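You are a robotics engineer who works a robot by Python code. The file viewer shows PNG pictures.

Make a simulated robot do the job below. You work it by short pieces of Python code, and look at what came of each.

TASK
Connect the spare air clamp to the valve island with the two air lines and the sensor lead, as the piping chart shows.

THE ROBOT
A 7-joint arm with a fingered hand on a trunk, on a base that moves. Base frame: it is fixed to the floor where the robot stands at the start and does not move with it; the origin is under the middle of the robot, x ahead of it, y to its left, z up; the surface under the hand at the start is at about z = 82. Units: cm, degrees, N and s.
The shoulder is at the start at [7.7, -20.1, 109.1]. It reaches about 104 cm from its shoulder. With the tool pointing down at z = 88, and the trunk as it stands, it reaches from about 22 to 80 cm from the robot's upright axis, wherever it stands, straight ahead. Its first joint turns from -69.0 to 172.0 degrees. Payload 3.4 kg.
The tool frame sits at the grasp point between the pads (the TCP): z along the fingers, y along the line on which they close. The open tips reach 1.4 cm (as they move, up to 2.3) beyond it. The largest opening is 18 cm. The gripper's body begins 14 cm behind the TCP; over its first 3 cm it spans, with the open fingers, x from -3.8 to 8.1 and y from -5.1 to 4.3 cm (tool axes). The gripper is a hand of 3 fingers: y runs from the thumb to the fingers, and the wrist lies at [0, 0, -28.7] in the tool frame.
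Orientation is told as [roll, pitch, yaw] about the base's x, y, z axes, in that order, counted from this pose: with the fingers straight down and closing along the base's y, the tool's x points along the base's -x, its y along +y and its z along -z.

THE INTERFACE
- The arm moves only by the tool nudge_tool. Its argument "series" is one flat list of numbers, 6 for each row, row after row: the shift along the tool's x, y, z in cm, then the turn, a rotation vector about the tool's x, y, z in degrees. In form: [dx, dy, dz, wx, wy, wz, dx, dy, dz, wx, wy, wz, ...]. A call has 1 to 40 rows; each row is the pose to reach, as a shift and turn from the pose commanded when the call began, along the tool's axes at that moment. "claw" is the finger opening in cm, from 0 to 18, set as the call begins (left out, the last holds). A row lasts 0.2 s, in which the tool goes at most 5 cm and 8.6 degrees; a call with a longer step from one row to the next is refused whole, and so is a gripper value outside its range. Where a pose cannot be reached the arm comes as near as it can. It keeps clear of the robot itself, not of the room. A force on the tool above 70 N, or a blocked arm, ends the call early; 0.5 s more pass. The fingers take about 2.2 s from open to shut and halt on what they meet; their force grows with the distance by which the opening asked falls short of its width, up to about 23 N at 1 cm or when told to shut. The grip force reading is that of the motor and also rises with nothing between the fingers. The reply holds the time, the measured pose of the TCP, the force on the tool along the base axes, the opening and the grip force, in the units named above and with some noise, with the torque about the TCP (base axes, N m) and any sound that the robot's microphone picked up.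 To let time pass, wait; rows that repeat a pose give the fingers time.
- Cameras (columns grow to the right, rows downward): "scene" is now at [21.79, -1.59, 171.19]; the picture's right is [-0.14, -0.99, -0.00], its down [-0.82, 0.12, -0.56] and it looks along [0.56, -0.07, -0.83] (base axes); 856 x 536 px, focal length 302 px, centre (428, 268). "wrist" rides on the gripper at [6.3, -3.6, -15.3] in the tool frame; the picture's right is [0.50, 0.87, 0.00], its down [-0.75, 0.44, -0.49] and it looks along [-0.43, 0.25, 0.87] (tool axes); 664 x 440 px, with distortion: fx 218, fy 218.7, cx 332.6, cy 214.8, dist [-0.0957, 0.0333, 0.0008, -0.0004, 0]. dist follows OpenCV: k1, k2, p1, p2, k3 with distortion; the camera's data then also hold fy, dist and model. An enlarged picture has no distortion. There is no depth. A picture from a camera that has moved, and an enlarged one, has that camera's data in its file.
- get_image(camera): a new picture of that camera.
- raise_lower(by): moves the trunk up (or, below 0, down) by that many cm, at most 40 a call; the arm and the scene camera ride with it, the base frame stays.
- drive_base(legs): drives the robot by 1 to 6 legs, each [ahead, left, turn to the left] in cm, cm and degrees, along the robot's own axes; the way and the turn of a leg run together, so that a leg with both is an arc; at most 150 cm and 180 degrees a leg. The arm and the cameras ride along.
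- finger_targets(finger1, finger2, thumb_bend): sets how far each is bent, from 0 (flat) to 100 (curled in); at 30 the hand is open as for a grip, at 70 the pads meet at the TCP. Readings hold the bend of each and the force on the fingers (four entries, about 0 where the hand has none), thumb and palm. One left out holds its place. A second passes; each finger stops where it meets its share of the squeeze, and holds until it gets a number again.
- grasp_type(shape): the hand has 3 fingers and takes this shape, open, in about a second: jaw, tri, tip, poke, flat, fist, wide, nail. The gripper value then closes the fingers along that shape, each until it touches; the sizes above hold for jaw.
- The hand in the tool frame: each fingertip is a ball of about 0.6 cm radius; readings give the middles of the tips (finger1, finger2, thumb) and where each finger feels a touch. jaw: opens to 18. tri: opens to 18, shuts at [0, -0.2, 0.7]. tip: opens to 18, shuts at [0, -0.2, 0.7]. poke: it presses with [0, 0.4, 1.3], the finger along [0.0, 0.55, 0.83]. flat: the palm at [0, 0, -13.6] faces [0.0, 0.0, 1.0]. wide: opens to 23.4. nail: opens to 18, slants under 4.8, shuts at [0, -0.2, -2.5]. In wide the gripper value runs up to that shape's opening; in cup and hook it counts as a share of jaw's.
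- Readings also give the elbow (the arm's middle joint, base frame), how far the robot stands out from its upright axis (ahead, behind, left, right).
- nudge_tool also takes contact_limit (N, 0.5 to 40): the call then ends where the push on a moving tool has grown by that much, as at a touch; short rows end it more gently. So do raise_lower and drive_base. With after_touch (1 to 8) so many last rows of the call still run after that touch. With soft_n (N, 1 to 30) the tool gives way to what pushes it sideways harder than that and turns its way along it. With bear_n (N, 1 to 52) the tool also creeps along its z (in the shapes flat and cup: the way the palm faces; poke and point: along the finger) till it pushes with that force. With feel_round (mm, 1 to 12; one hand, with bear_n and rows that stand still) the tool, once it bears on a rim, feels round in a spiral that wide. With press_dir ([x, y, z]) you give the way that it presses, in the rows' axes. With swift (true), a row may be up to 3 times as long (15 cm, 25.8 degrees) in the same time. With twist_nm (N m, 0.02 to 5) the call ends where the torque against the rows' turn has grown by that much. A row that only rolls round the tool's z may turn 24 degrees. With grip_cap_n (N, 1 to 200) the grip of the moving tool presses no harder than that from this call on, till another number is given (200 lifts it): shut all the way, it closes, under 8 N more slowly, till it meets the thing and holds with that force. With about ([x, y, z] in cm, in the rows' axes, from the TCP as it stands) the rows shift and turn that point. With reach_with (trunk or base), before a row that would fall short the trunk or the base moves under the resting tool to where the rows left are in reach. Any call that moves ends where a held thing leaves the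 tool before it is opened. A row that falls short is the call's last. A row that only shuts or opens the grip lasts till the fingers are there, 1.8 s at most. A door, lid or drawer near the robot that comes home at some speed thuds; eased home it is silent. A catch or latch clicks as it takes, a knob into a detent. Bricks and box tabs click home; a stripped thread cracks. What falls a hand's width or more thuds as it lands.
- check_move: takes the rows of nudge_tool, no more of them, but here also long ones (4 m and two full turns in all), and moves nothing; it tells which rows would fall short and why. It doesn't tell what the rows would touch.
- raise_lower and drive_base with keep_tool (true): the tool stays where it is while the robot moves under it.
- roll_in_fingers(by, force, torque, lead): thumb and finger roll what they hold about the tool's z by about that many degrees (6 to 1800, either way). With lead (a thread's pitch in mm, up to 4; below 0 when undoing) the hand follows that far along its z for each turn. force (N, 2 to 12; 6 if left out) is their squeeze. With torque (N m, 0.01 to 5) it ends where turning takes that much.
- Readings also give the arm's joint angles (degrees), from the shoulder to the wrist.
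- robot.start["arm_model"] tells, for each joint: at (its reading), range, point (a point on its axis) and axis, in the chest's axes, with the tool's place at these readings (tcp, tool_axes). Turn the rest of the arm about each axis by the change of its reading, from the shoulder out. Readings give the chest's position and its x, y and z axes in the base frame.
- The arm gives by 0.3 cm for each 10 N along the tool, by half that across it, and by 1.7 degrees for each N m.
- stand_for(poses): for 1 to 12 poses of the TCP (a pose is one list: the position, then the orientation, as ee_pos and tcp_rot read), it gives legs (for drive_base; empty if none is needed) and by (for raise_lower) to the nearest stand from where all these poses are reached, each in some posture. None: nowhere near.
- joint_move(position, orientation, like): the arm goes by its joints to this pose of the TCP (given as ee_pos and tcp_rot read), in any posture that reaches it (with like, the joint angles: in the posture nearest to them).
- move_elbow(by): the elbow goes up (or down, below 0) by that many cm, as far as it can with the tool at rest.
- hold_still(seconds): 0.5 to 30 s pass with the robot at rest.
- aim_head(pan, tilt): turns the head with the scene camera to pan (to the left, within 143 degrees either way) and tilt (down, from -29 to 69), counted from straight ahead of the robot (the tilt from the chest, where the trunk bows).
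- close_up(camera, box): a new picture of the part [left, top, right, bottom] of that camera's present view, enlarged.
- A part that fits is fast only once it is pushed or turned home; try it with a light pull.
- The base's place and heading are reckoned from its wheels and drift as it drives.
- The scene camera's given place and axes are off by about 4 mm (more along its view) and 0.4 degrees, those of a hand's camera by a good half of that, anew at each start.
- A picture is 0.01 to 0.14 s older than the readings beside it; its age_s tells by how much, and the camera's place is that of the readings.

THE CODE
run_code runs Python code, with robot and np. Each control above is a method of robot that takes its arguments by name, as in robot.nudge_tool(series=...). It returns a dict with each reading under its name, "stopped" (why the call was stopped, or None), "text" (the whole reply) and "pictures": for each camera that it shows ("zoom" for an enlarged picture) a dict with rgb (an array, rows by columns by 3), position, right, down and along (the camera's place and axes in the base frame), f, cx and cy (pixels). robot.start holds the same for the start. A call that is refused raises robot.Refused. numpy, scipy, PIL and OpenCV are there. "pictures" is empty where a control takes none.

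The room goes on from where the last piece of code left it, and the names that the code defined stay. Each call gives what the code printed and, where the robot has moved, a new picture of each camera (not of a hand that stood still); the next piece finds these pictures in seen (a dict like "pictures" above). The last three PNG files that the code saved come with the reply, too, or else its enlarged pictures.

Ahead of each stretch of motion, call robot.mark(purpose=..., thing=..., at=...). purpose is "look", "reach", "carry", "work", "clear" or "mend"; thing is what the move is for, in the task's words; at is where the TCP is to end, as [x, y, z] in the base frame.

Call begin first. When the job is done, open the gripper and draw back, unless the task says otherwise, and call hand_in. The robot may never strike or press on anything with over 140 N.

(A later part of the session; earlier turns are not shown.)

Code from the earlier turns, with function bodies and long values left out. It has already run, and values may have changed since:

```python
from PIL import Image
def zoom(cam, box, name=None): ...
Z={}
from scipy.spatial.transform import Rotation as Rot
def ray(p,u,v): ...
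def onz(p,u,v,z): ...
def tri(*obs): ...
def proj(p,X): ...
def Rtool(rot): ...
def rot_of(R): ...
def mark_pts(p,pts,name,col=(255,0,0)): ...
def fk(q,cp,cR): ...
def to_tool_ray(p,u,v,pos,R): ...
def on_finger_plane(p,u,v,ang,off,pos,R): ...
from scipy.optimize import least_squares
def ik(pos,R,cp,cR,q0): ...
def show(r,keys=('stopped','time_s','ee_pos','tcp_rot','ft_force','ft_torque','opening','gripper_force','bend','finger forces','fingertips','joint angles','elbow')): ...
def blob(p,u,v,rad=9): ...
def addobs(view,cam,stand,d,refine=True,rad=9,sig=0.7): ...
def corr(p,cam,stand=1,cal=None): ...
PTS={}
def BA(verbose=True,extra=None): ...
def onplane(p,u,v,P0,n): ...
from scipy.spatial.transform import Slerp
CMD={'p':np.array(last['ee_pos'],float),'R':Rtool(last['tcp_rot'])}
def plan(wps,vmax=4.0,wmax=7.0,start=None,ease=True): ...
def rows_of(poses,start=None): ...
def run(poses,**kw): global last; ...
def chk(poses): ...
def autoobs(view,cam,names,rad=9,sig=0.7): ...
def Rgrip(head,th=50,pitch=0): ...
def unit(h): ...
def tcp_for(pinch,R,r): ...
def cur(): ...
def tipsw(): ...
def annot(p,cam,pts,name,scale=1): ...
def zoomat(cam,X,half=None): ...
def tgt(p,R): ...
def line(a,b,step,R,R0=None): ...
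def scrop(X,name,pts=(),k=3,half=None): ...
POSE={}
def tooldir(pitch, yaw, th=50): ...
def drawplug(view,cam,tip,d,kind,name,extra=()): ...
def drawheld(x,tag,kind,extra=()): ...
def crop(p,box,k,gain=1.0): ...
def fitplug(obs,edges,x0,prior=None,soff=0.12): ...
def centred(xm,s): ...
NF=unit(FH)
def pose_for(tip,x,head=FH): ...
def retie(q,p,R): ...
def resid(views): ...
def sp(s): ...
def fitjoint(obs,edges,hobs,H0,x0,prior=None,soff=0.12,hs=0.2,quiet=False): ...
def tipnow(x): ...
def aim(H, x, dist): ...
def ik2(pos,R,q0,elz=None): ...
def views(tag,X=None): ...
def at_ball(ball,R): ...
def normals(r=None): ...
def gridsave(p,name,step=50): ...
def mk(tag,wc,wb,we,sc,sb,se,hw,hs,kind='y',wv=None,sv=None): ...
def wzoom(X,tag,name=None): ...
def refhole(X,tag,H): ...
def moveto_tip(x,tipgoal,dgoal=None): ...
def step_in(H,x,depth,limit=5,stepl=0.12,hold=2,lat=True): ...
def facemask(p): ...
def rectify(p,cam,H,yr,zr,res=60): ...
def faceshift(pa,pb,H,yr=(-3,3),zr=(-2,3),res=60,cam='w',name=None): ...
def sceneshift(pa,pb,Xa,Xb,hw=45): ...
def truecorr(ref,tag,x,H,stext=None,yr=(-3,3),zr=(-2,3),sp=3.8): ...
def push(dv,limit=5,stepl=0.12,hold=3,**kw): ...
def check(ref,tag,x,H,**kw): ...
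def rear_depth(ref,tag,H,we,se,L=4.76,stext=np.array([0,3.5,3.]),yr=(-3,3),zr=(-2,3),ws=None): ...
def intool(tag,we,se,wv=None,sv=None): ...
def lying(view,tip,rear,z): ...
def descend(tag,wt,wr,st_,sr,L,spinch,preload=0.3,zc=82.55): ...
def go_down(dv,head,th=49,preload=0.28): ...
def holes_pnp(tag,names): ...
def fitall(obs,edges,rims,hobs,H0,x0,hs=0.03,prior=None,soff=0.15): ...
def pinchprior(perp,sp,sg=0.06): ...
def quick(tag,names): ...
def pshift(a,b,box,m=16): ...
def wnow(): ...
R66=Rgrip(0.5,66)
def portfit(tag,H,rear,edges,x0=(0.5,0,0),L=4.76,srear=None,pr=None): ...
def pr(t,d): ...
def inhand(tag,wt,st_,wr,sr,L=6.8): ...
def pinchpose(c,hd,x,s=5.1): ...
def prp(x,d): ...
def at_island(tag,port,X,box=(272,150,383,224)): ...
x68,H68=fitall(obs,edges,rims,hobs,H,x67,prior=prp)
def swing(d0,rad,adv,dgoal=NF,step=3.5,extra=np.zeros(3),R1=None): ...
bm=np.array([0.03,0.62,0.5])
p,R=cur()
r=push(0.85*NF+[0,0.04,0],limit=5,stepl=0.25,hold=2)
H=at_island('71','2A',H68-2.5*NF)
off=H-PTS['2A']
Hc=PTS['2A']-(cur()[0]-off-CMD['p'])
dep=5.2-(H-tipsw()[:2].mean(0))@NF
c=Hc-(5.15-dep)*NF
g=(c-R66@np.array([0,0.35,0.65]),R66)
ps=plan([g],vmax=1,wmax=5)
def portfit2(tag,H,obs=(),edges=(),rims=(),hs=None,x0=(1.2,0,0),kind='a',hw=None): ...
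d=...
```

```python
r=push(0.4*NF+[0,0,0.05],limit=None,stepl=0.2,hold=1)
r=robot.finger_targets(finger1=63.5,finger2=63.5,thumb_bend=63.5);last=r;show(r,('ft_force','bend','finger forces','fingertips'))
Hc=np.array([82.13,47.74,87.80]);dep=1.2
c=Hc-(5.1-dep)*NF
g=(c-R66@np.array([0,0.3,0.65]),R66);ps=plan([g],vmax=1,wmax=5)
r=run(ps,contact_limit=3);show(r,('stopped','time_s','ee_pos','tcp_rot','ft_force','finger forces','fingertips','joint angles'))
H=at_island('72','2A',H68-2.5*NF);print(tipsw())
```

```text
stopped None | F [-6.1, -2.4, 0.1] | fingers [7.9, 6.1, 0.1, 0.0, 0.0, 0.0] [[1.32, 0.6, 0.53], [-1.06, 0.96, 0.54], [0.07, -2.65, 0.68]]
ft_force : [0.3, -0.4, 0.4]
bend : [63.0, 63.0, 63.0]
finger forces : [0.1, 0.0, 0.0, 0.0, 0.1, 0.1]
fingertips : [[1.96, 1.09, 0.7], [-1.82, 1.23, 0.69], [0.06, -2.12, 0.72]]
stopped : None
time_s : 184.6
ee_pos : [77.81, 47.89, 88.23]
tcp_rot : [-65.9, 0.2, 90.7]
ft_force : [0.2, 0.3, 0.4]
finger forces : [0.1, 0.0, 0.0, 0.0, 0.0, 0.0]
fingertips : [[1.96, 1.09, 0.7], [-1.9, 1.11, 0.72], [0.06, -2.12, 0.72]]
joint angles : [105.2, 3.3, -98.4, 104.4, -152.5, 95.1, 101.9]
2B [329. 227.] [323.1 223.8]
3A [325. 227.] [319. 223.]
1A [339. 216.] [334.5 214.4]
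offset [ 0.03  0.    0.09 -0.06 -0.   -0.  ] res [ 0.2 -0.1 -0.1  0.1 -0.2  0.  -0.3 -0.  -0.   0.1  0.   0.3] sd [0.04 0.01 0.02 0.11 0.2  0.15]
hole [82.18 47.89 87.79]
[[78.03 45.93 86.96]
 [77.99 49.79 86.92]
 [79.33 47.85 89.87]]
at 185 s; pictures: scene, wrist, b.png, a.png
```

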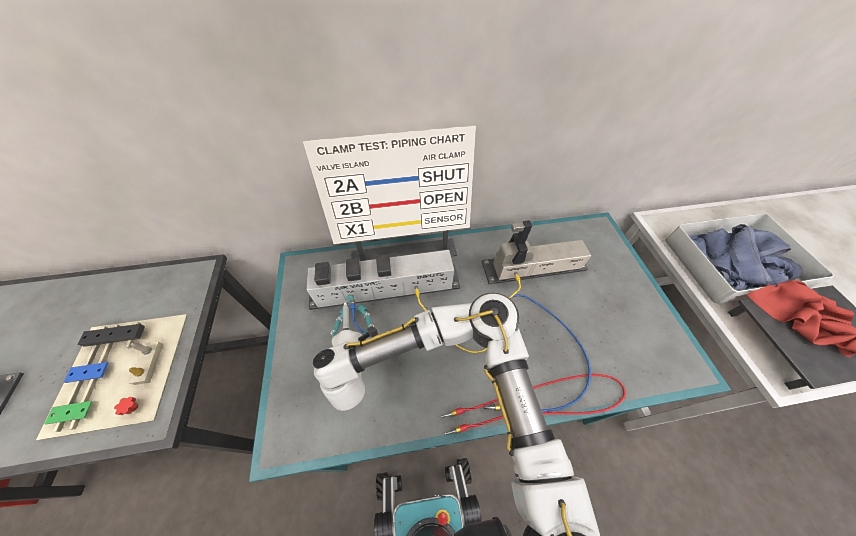

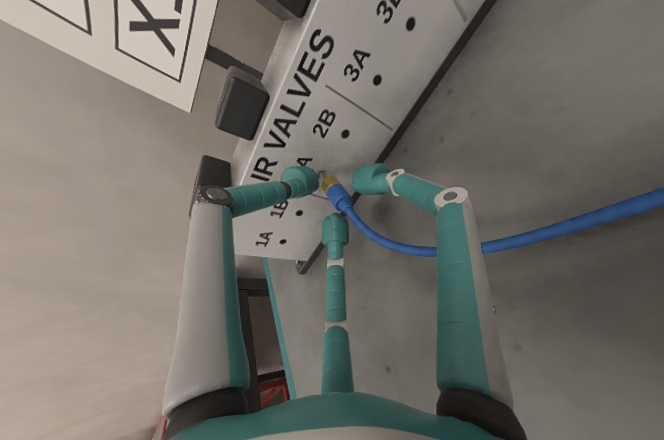

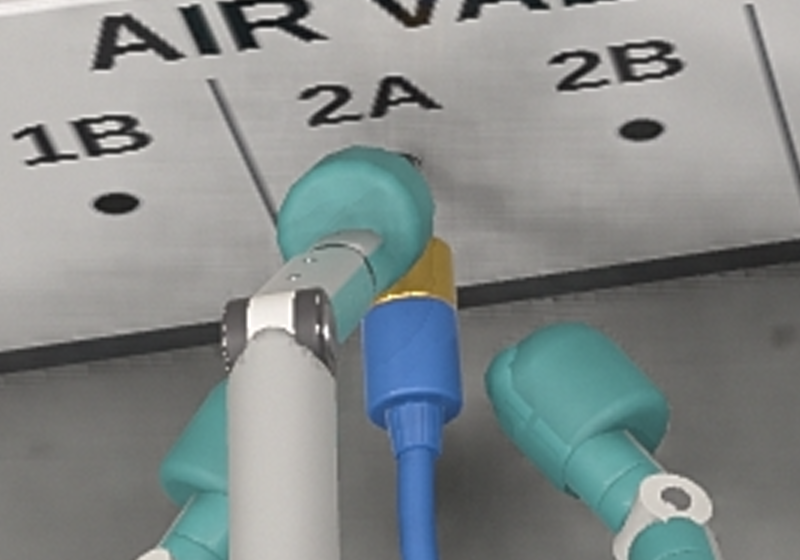

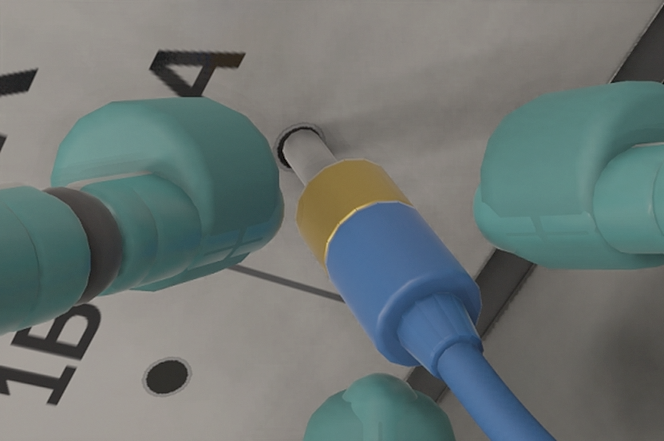

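```python
def heard(r): return [l for l in r['text'].split('\n') if 'heard' in l]
r=run([(CMD['p'],CMD['R'])]*4,claw=0);show(r,('mean force','ft_force','finger forces','fingertips','opening'));normals()
ff=r['finger forces'];F=np.array(r['ft_force'])
if min(ff[0],ff[1],ff[4])>10:
    r=push(1.6*NF+[0,0.06*(F[1]+.5),0.25+0.07*F[2]],limit=None,stepl=0.2,hold=2);print(r['ee_pos'],r['ft_torque'])
H=at_island('73','2A',H68-2.5*NF);print(tipsw())
```

```text
mean force : [0.26, -0.23, 0.07]
ft_force : [1.1, 0.9, 0.7]
finger forces : [15.3, 13.6, 0.0, 0.0, 13.8, 0.0]
fingertips : [[1.25, 0.7, 0.67], [-0.79, 0.48, 0.67], [-0.01, -1.01, 0.61]]
opening : 1.4
 offset (world) [-0.08  0.22  0.15]
 offset (world) [ 0.06 -0.26  0.05]
 offset (world) [-0.    0.02 -0.37]
stopped None | F [-9.79, -0.83, 0.06] | fingers [24.9, 21.4, 0.0, 0.0, 16.3, 0.1] [[1.28, 0.88, 0.66], [-0.72, 0.6, 0.58], [-0.04, -0.73, 0.39]]
[78.82, 48.01, 88.39] [0.0, 0.08, -0.06]
2B [328. 227.] [325.8 218.6]
3A [323. 227.] [321.3 217.7]
1A [338. 216.] [336.5 209.3]
offset [ 0.07 -0.07  0.05 -0.02 -0.   -0.04] res [ 0.3 -0.1 -0.2  0.1 -0.1  0.1 -0.1 -0.  -0.2  0.2 -0.2  0.2] sd [0.03 0.01 0.02 0.11 0.2  0.14]
hole [82.21 47.81 87.76]
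[[79.07 46.73 87.32]
 [79.09 48.73 87.6 ]
 [79.48 48.06 88.89]]
at 189 s; pictures: scene, wrist, b.png, a.png
```

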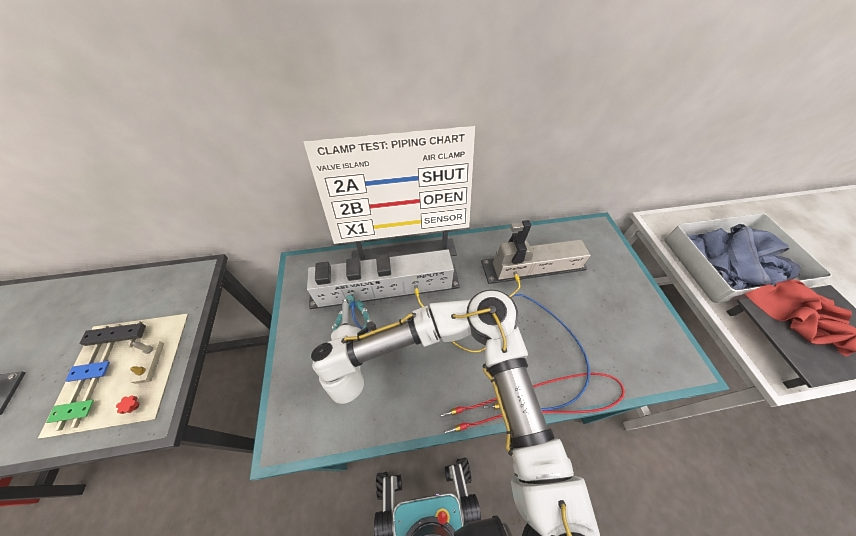

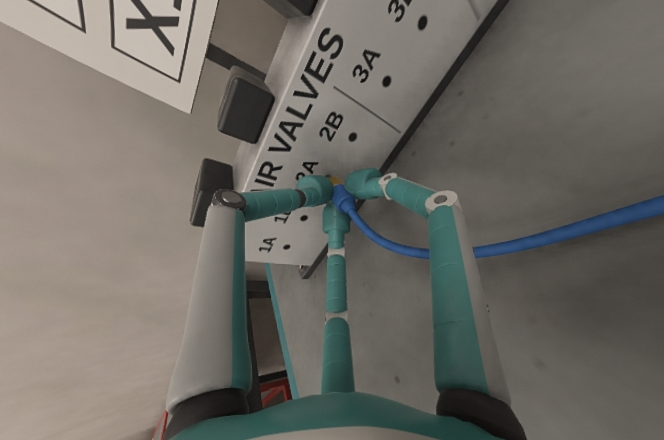

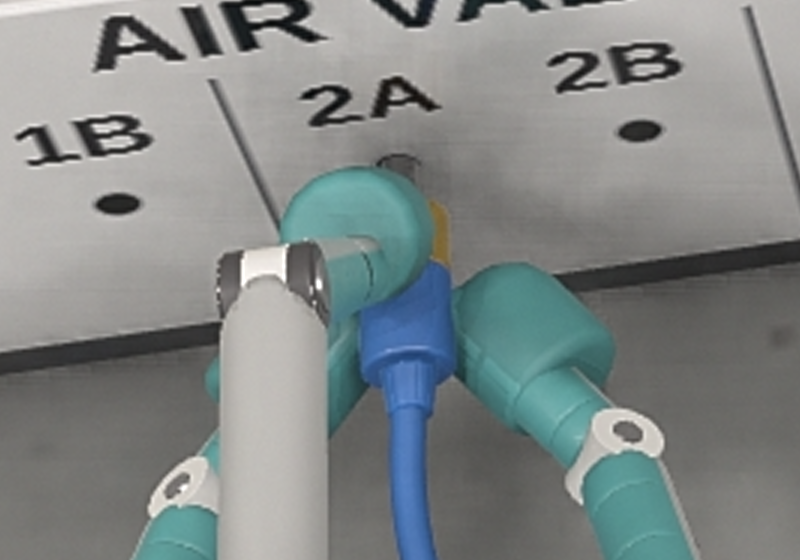

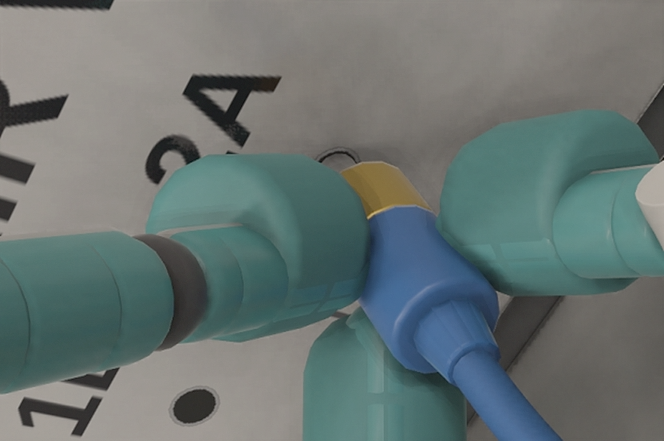

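```python
r=push(1.45*NF+[0,0,0.13],limit=None,stepl=0.2,hold=2);print(r['ee_pos'],r['ft_torque'])
H=at_island('74','2A',H68-2.5*NF);print(tipsw())
```

```text
stopped None | F [-15.35, -0.35, -0.04] | fingers [26.0, 23.4, 0.0, 0.0, 15.6, 0.1] [[1.31, 1.03, 0.64], [-0.69, 0.71, 0.59], [-0.02, -0.59, 0.43]]
heard: snap
[80.08, 48.1, 88.63] [-0.02, 0.13, -0.05]
2B [327. 227.] [318.1 215.4]
3A [323. 227.] [315.4 213.5]
1A [338. 215.] [329.9 206.7]
offset [ 0.09 -0.07  0.15  0.01  0.   -0.06] res [ 0.2 -0.1 -0.1  0.1 -0.   0.1  0.1  0.  -0.3  0.3 -0.2  0.5] sd [0.03 0.01 0.02 0.11 0.2  0.13]
hole [82.24 47.81 87.86]
[[80.25 46.79 87.43]
 [80.31 48.79 87.74]
 [80.72 48.13 88.99]]
at 191 s; pictures: scene, wrist, b.png, a.png
```

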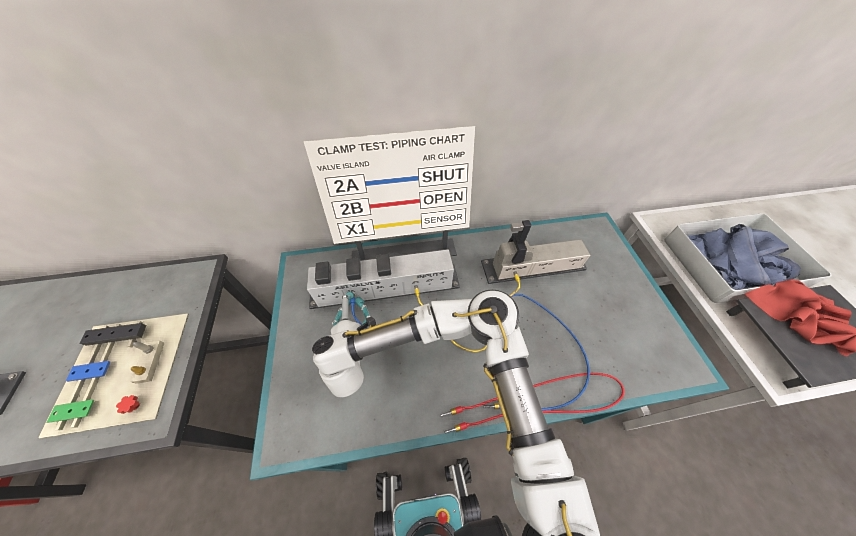

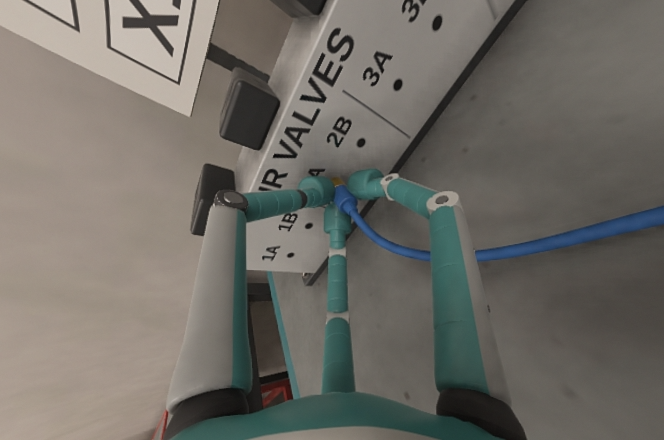

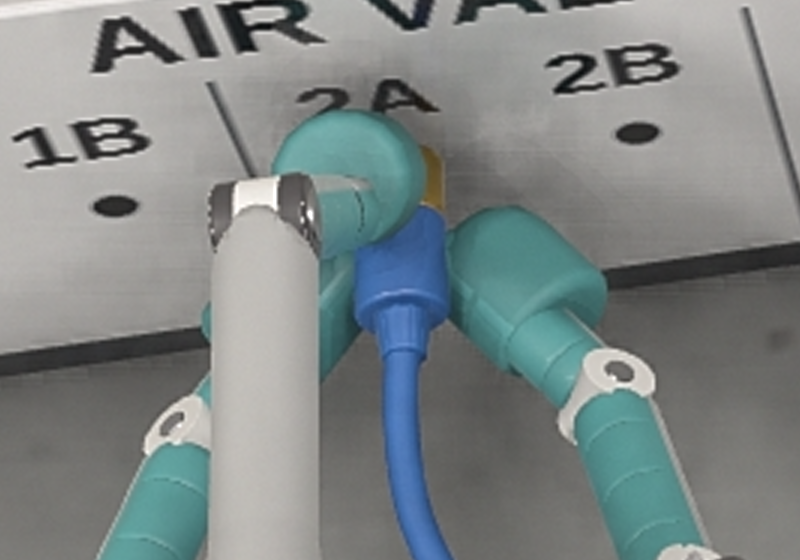

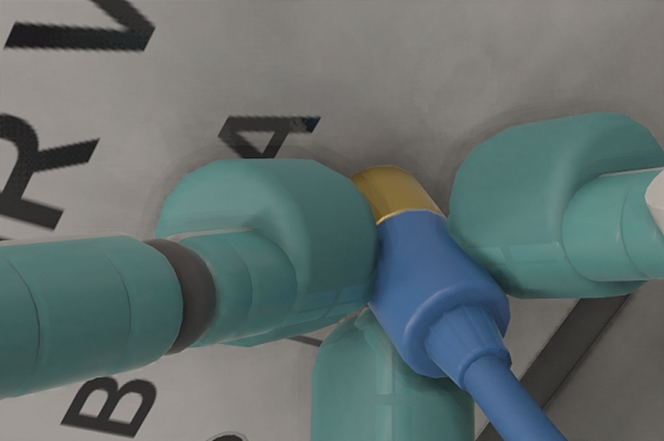

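```python
r=push(-1.25*NF+[0,0,-0.25],limit=None,stepl=0.25,hold=2);print(r['ee_pos'])
if r['mean force'][0]>2.8 and r['ee_pos'][0]>79.5:
    pq=np.array([61.0,31.0,96.0]);Rq=Rgrip(55,49)
    robot.mark(purpose='clear',thing='blue air line at 2A',at=pq.tolist())
    r=run([(CMD['p']+0.1*NF,CMD['R'])]*3,claw=2.9);show(r,('ft_force','finger forces','fingertips'))
    p0=CMD['p'].copy()
    ps=plan([(p0+np.array([-0.7,0,2.0]),CMD['R']),(p0+np.array([-3.5,-0.8,5.0]),Rgrip(5,60)),(pq,Rq)],vmax=3.2,wmax=7)
    r=run(ps);show(r,('stopped','ee_pos','tcp_rot','ft_force','joint angles'))
    zoom('scene',[400,270,684,448],'a.png');Z['sb2']=scrop(np.array([44.3,11,82.7]),'b.png')
```

```text
stopped None | F [3.47, 2.92, -0.63] | fingers [23.5, 20.9, 0.0, 0.0, 15.0, 0.0] [[1.22, 0.81, 0.66], [-0.71, 0.5, 0.57], [-0.02, -0.85, 0.56]]
[79.79, 48.02, 88.44]
ft_force : [-0.7, 0.3, 0.0]
finger forces : [0.0, 0.0, 0.1, 0.0, 0.0, 0.0]
fingertips : [[1.78, 1.05, 0.66], [-1.85, 1.11, 0.65], [0.08, -2.07, 0.63]]
stopped : None
ee_pos : [61.04, 31.14, 96.01]
tcp_rot : [-48.8, 0.0, 144.9]
ft_force : [-0.4, 0.5, 0.2]
joint angles : [120.0, 63.9, -98.2, 130.9, -90.2, 43.9, 16.2]
at 198 s; pictures: scene, wrist, a.png, b.png
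```

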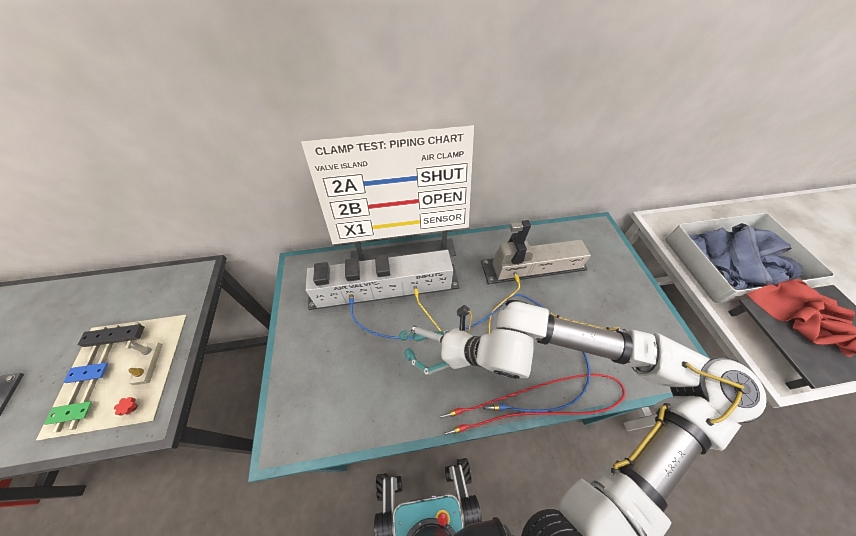

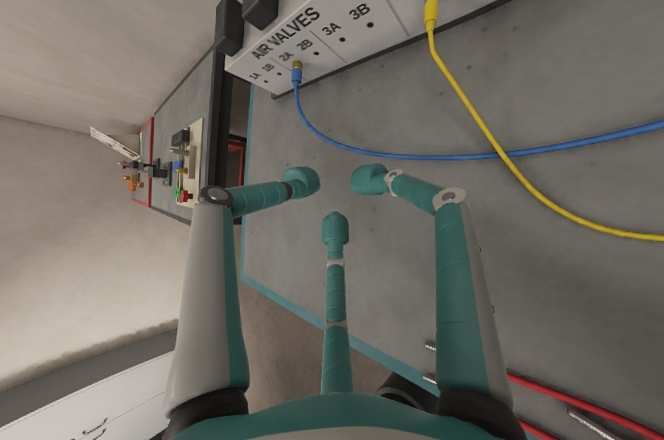

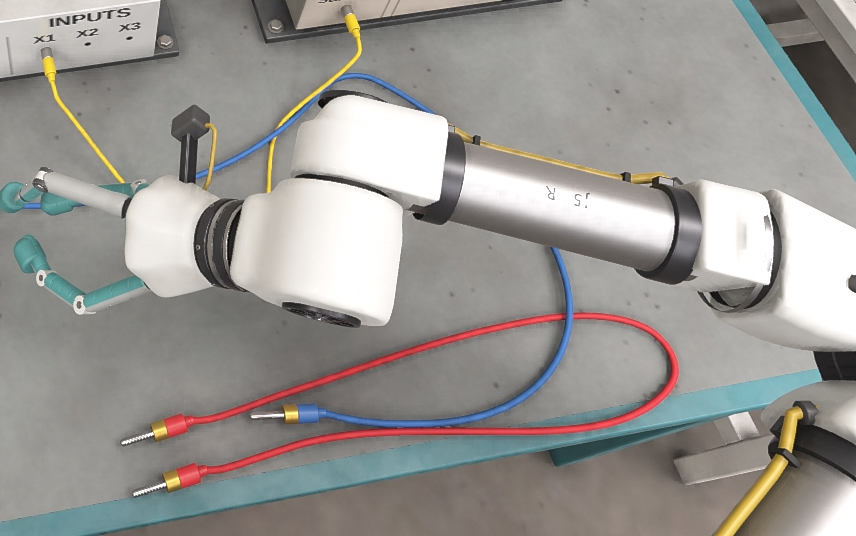

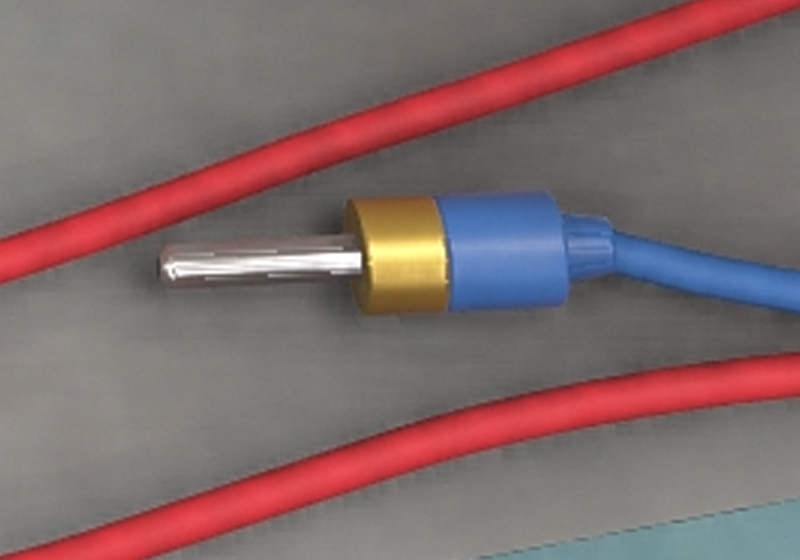

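```python
Z['s75']=Z['sb2'];T,E,head=lying('s75',(157,268),(613,245),82.8)
bt=np.array([0,0.96,0.71])
g=(T+E)/2+unit(head)*(3.4-5.25);g[2]=82.7
Rg=Rgrip(head,49);b=g+np.array([0,0,2.6])-0.6*unit(head)
wps=[(b+[2.0,2.0,3.5]-Rgrip(head-8,49)@bt,Rgrip(head-8,49)),(b-Rg@bt,Rg)]
ps=plan(wps,vmax=3.6,wmax=8);txt=robot.check_move(series=rows_of(ps))['text'];print(len(ps),txt)
if txt.startswith('every'):
    robot.mark(purpose='reach',thing='blue air line, second plug',at=(g-Rg@bt).tolist())
    r=run(ps,claw=2.6);show(r,('stopped','ee_pos','tcp_rot','fingertips','joint angles','elbow'))
    views('76',g+1.6*unit(head))
```

```text
tip [45.   14.54 82.8 ] rear [44.26  7.75 82.8 ] len 6.83 heading 83.8
11 every row is in reach
fingertips at the last pose, as now bent (base frame): [[46.3, 8.5, 85.5], [42.7, 8.9, 85.5], [44.7, 10.8, 87.9]]
stopped : None
ee_pos : [44.61, 8.8, 86.81]
tcp_rot : [-49.2, -0.3, 173.8]
fingertips : [[1.66, 0.97, 0.82], [-1.64, 1.01, 0.69], [0.02, -2.06, 0.81]]
joint angles : [108.7, 109.6, -110.2, 125.8, -50.9, 67.0, -81.1]
elbow : [8.28, -24.06, 106.75]
at 201 s; pictures: scene, wrist, a.png, b.png
```

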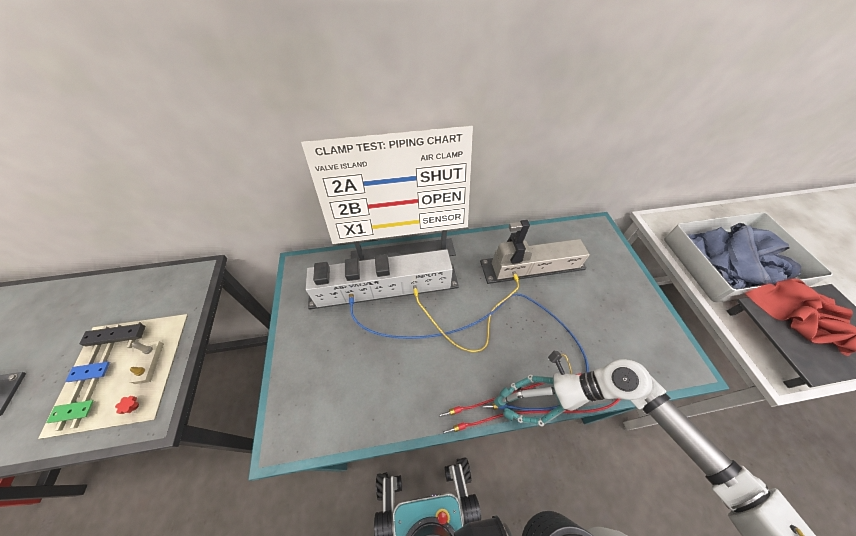

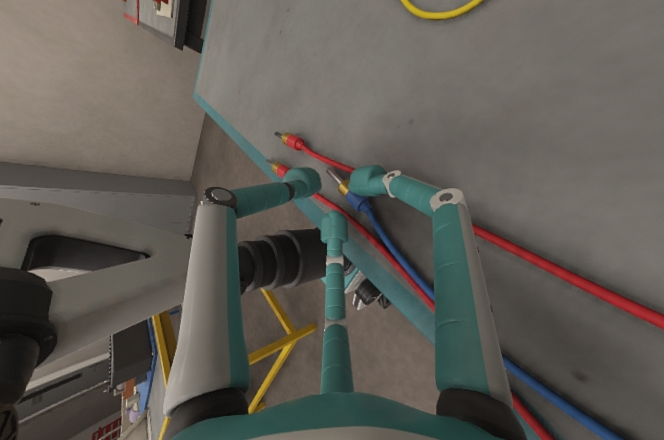

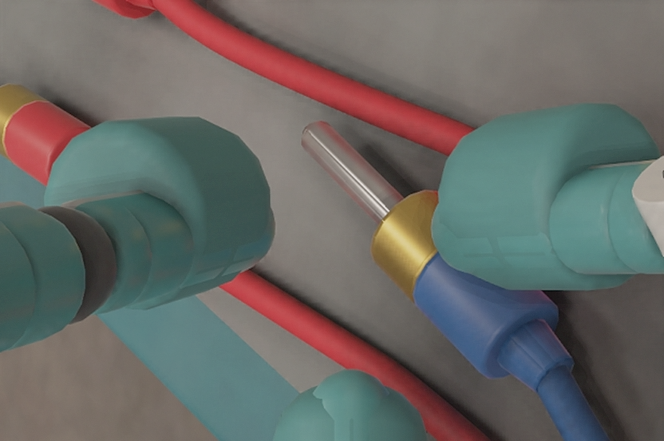

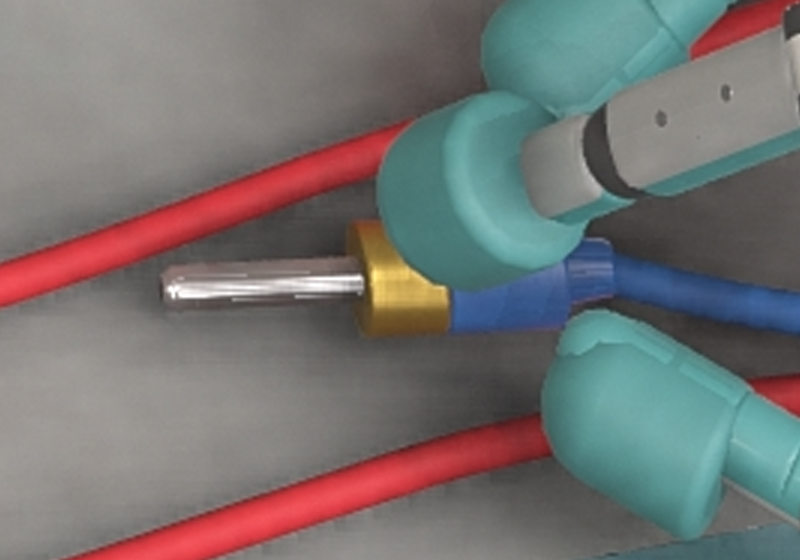

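```python
lay=zoom('scene',[330,270,660,440],'c.png');LAY=corr(lay,'s')
dv,head=descend('76',(311,130),(554,377),(160,291),(614,267),6.8,5.25,zc=82.8)
if abs(head-84)<4 and np.linalg.norm(dv[:2])<1.2:
    r=go_down(dv,head,49,0.6);views('77',cur()[0]+cur()[1]@bt+1.6*unit(head))
```

```text
tri [45.08 14.55 82.73] [0.08, 0.08] wrist on z [45.17 14.52 82.8 ]
tri [44.32  7.78 82.82] [0.05, 0.05] wrist on z [44.36  7.82 82.8 ]
heading 83.58437812089305 len 6.817434487017794 goal [44.49  9.33 82.7 ] shift [-0.1   0.62 -2.92]
stopped in row 8: the force on the tool changed by as much as was asked; the commanded pose now lies on the row's line, as far along as the tool got None [0.1, 0.1, 0.0, 0.0, 0.0, 0.0] [[1.66, 0.82, 0.69], [-1.54, 0.81, 0.74], [0.02, -2.06, 0.81]]
[[45.97  9.17 83.15]
 [42.79  9.55 83.14]
 [44.55 11.31 85.26]]
at 203 s; pictures: scene, wrist, c.png, a.png, b.png
```

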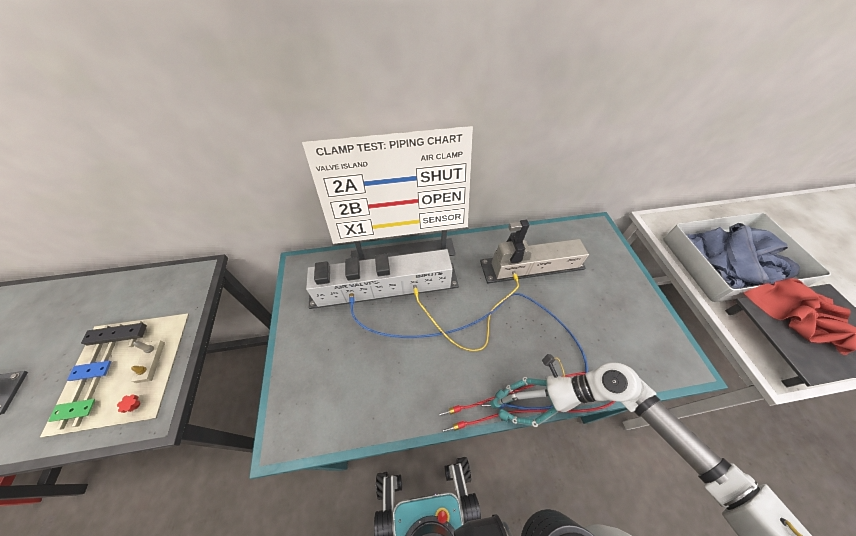

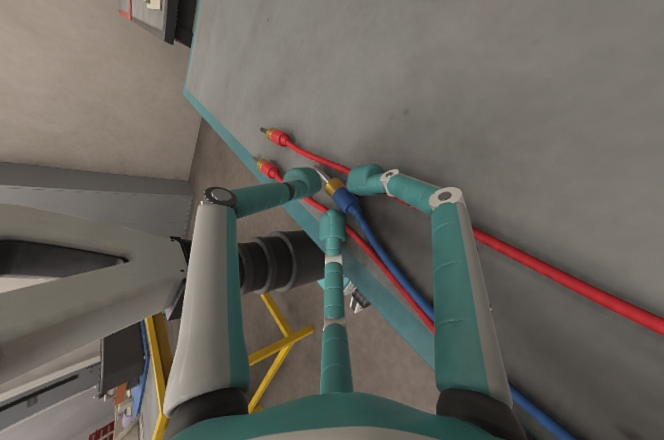

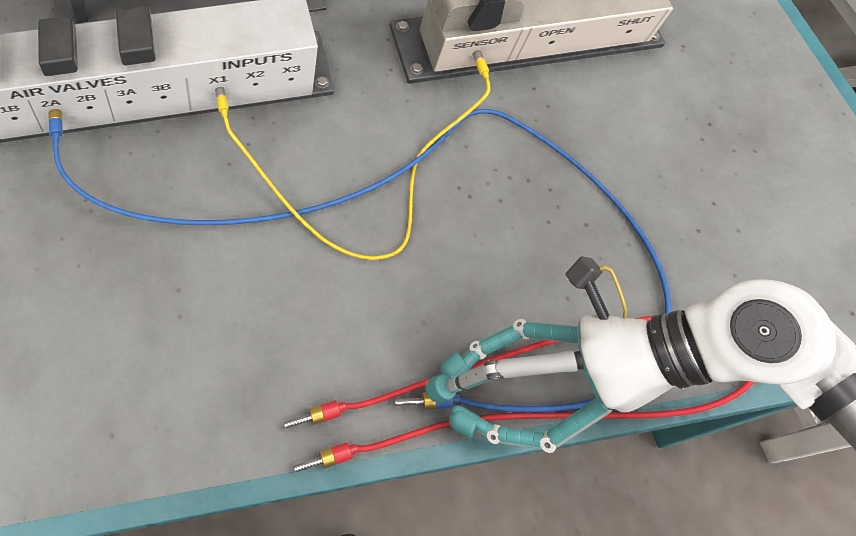

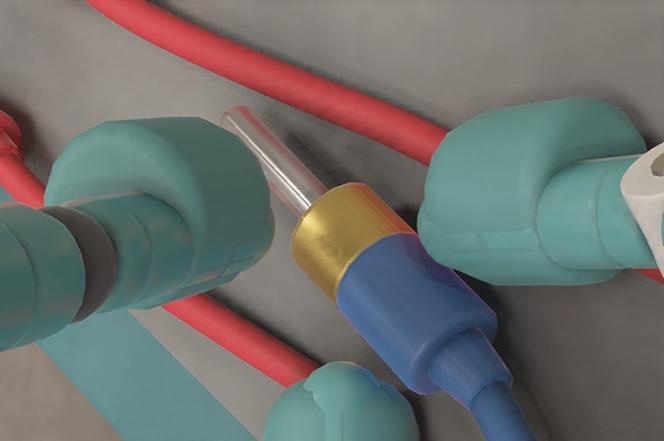

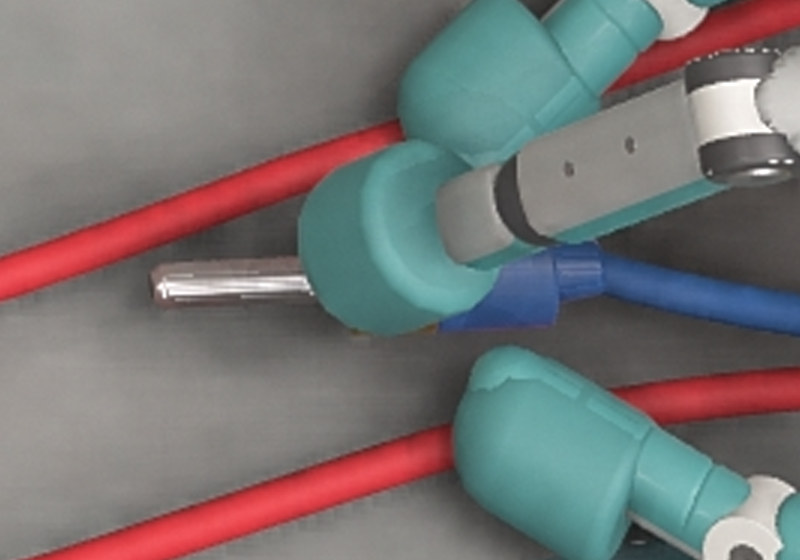

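```python
print(last['ft_force'],cur()[0],CMD['p'])
r=push([0,0,-0.32],limit=None,stepl=0.16,hold=2);normals();print(tipsw(),r['touch'] if 'touch' in r else None,r['ft_torque'])
views('78',cur()[0]+cur()[1]@bt+1.6*unit(head))
qs=corr(Z['s76'],'s');g0=np.array([44.49,9.33,0]);u=unit(head);v=np.array([-u[1],u[0],0])
for px in [(200,222),(300,176),(400,138),(400,468),(480,445),(540,430),(780,391)]:
    X=onz(qs,*px,82.25);print(px,'ahead %.2f left %.2f'%((X-g0)@u,(X-g0)@v))
for t in tipsw(): print('tip ahead %.2f left %.2f z %.2f'%((t-g0)@u,(t-g0)@v,t[2]))
```

```text
[0.6, 1.7, 9.4] [44.32  9.36 84.23] [44.32  9.36 84.23]
stopped None | F [0.32, 1.2, 15.35] | fingers [0.0, 0.0, 0.0, 0.1, 0.0, 0.0] [[1.58, 0.85, 0.77], [-1.54, 0.81, 0.74], [0.02, -2.06, 0.81]]
[[45.9   9.24 83.05]
 [42.8   9.58 83.11]
 [44.56 11.32 85.23]] None [0.0, -0.06, -0.04]
(200, 222) ahead 4.40 left -0.95
(300, 176) ahead 2.79 left -1.53
(400, 138) ahead 1.18 left -2.00
(400, 468) ahead 1.95 left 2.53
(480, 445) ahead 0.71 left 2.27
(540, 430) ahead -0.21 left 2.11
(780, 391) ahead -3.87 left 1.74
tip ahead 0.07 left -1.41 z 83.05
tip ahead 0.06 left 1.71 z 83.11
tip ahead 1.99 left 0.15 z 85.23
at 204 s; pictures: scene, wrist, a.png, b.png
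```

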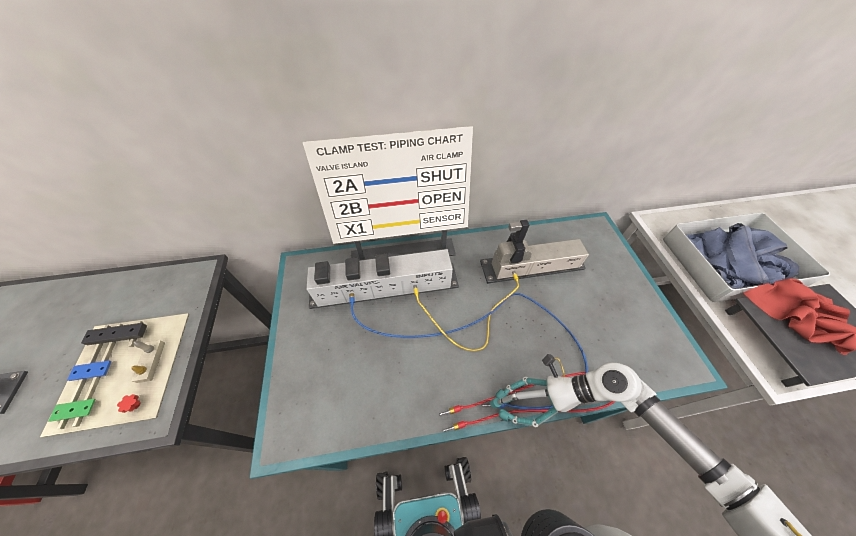

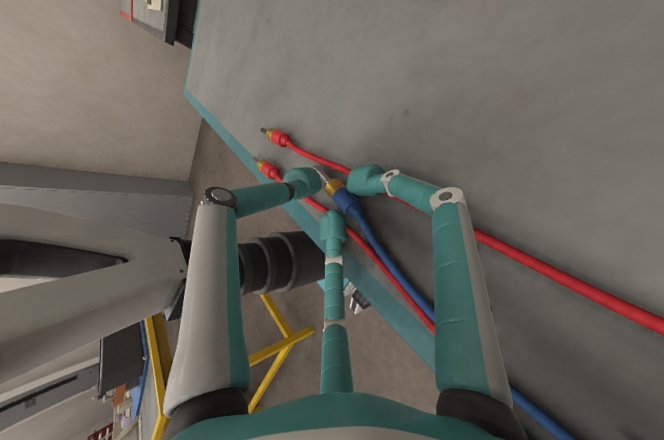

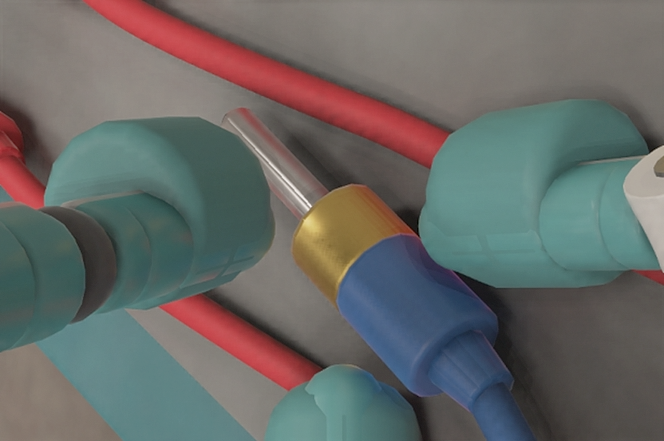

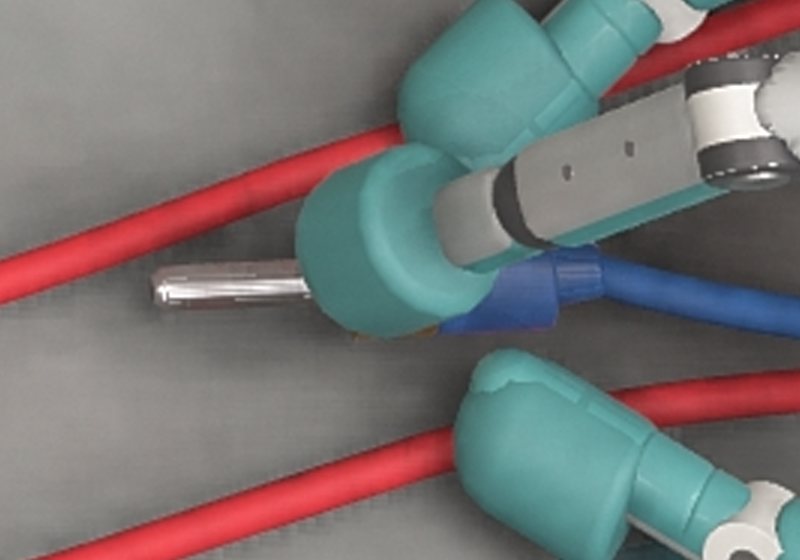

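```python
r=robot.finger_targets(finger1=73.5,finger2=73.5,thumb_bend=61.5);last=r
show(r,('ft_force','bend','finger forces','fingertips'));normals();print(tipsw())
views('79',cur()[0]+cur()[1]@bt+1.6*unit(head))
```

```text
ft_force : [-0.1, -1.0, 3.2]
bend : [69.0, 69.0, 61.0]
finger forces : [8.3, 8.3, 0.1, 0.0, 0.1, 0.1]
fingertips : [[1.02, 0.13, 0.61], [-1.03, 0.15, 0.66], [0.03, -2.67, 0.74]]
 offset (world) [-0.4  -0.01 -0.11]
 offset (world) [ 0.32 -0.14 -0.17]
[[45.38  9.49 83.13]
 [43.35  9.73 83.09]
 [44.61 11.51 85.16]]
at 206 s; pictures: scene, wrist, a.png, b.png
```

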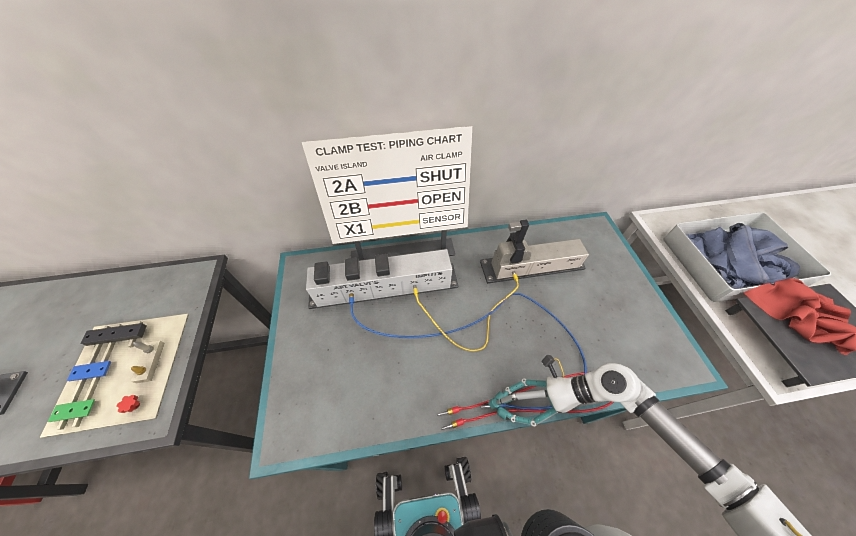

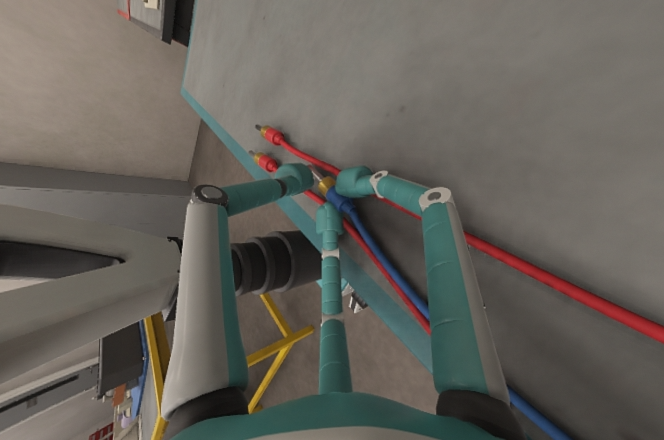

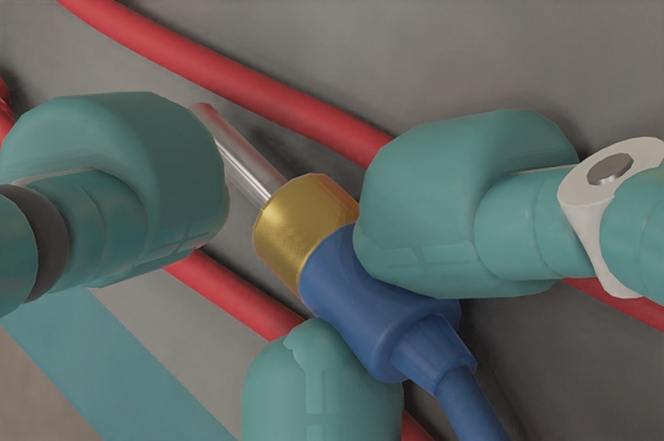

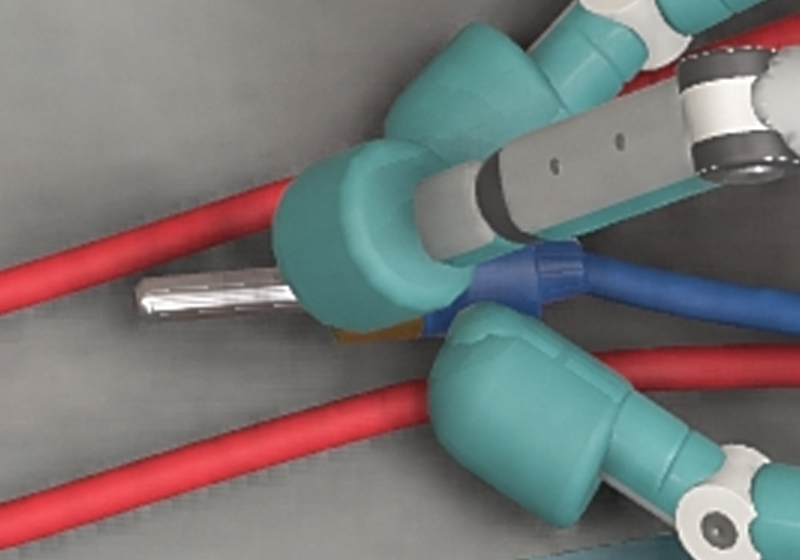

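```python
robot.mark(purpose='mend',thing='blue air line, second plug',at=CMD['p'].tolist())
r=push([0,0,0.2],limit=None,stepl=0.2,hold=0)
r=robot.finger_targets(finger1=58,finger2=58);last=r
show(r,('ft_force','bend','finger forces','fingertips'));print(tipsw())
r=push([0,0,1.6],limit=None,stepl=0.8,hold=0)
views('80',cur()[0]+cur()[1]@bt+1.6*unit(head)-[0,0,1.5])
```

```text
stopped None | F [-0.2, 0.5, 0.4] | fingers [7.3, 7.6, 0.0, 0.1, 0.0, 0.0] [[1.02, 0.13, 0.61], [-1.09, 0.16, 0.62], [0.03, -2.67, 0.74]]
ft_force : [0.9, 0.7, 10.1]
bend : [62.0, 62.0, 61.0]
finger forces : [0.0, 0.0, 0.0, 0.0, 0.0, 0.0]
fingertips : [[2.45, 0.88, 0.5], [-2.53, 0.89, 0.49], [0.03, -2.67, 0.74]]
[[46.9   8.8  83.1 ]
 [41.95  9.32 83.12]
 [44.77 11.55 85.63]]
stopped None | F [-0.4, 1.2, -0.2] | fingers [0.1, 0.0, 0.0, 0.0, 0.0, 0.0] [[2.96, 1.72, 0.68], [-3.13, 1.67, 0.65], [0.03, -2.67, 0.74]]
at 209 s; pictures: scene, wrist, a.png, b.png
```

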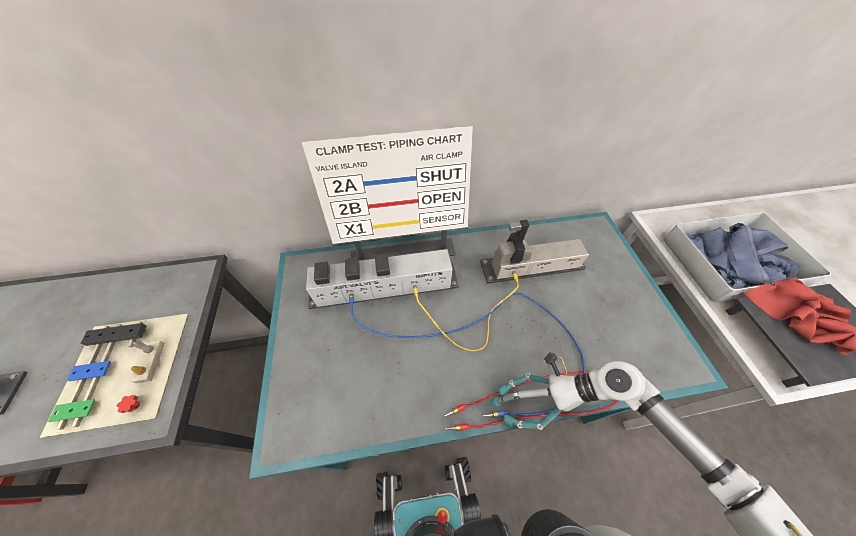

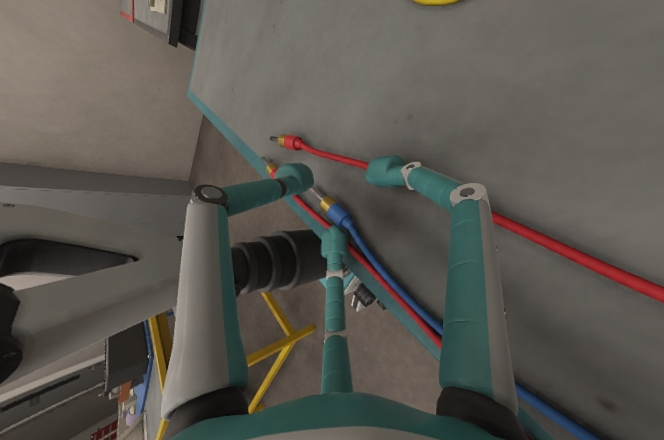

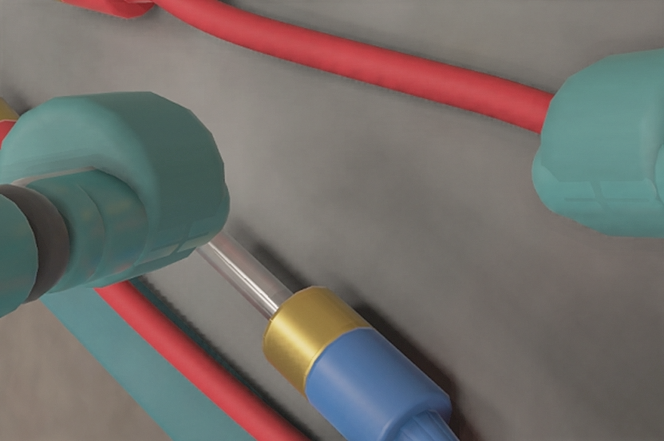

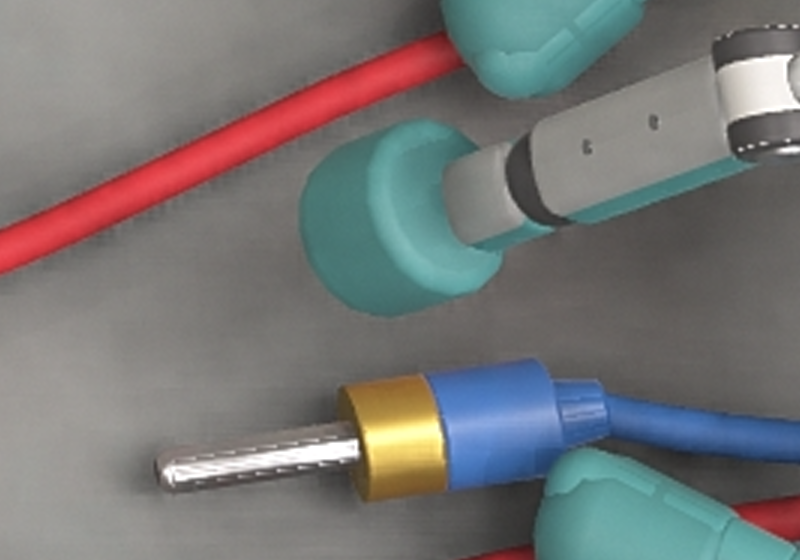

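```python
T,E,head=lying('s80',(156,473),(606,405),82.8)
g0=(T+E)/2+unit(head)*(3.4-5.25)
Z['s81']=scrop(g0+np.array([0,0,0.]),'b.png')
Z['w81']=retie(zoom('wrist',[270,140,436,250]),*POSE['80']);Image.fromarray(Z['w81']['rgb']).save('a.png')
u=unit(head);v=np.array([-u[1],u[0],0]);qs=corr(Z['s80'],'s')
for px in [(100,205),(300,106),(440,52),(770,520)]:
    X=onz(qs,*px,82.25);print(px,'ahead %.2f left %.2f'%((X-g0)@u,(X-g0)@v))
print(g0,tipsw(),CMD['p'],cur()[0])
```

```text
tip [42.61 15.09 82.8 ] rear [42.47  8.26 82.8 ] len 6.83 heading 88.8
(100, 205) ahead 5.16 left -3.81
(300, 106) ahead 1.79 left -4.78
(440, 52) ahead -0.55 left -5.26
(770, 520) ahead -3.67 left 1.76
[42.5   9.83 82.8 ] [[47.29  8.38 83.65]
 [41.24  9.03 83.74]
 [44.7  11.59 86.94]] [44.32  9.36 85.71] [44.42  9.3  85.41]
at 209 s; pictures: b.png, a.png
```

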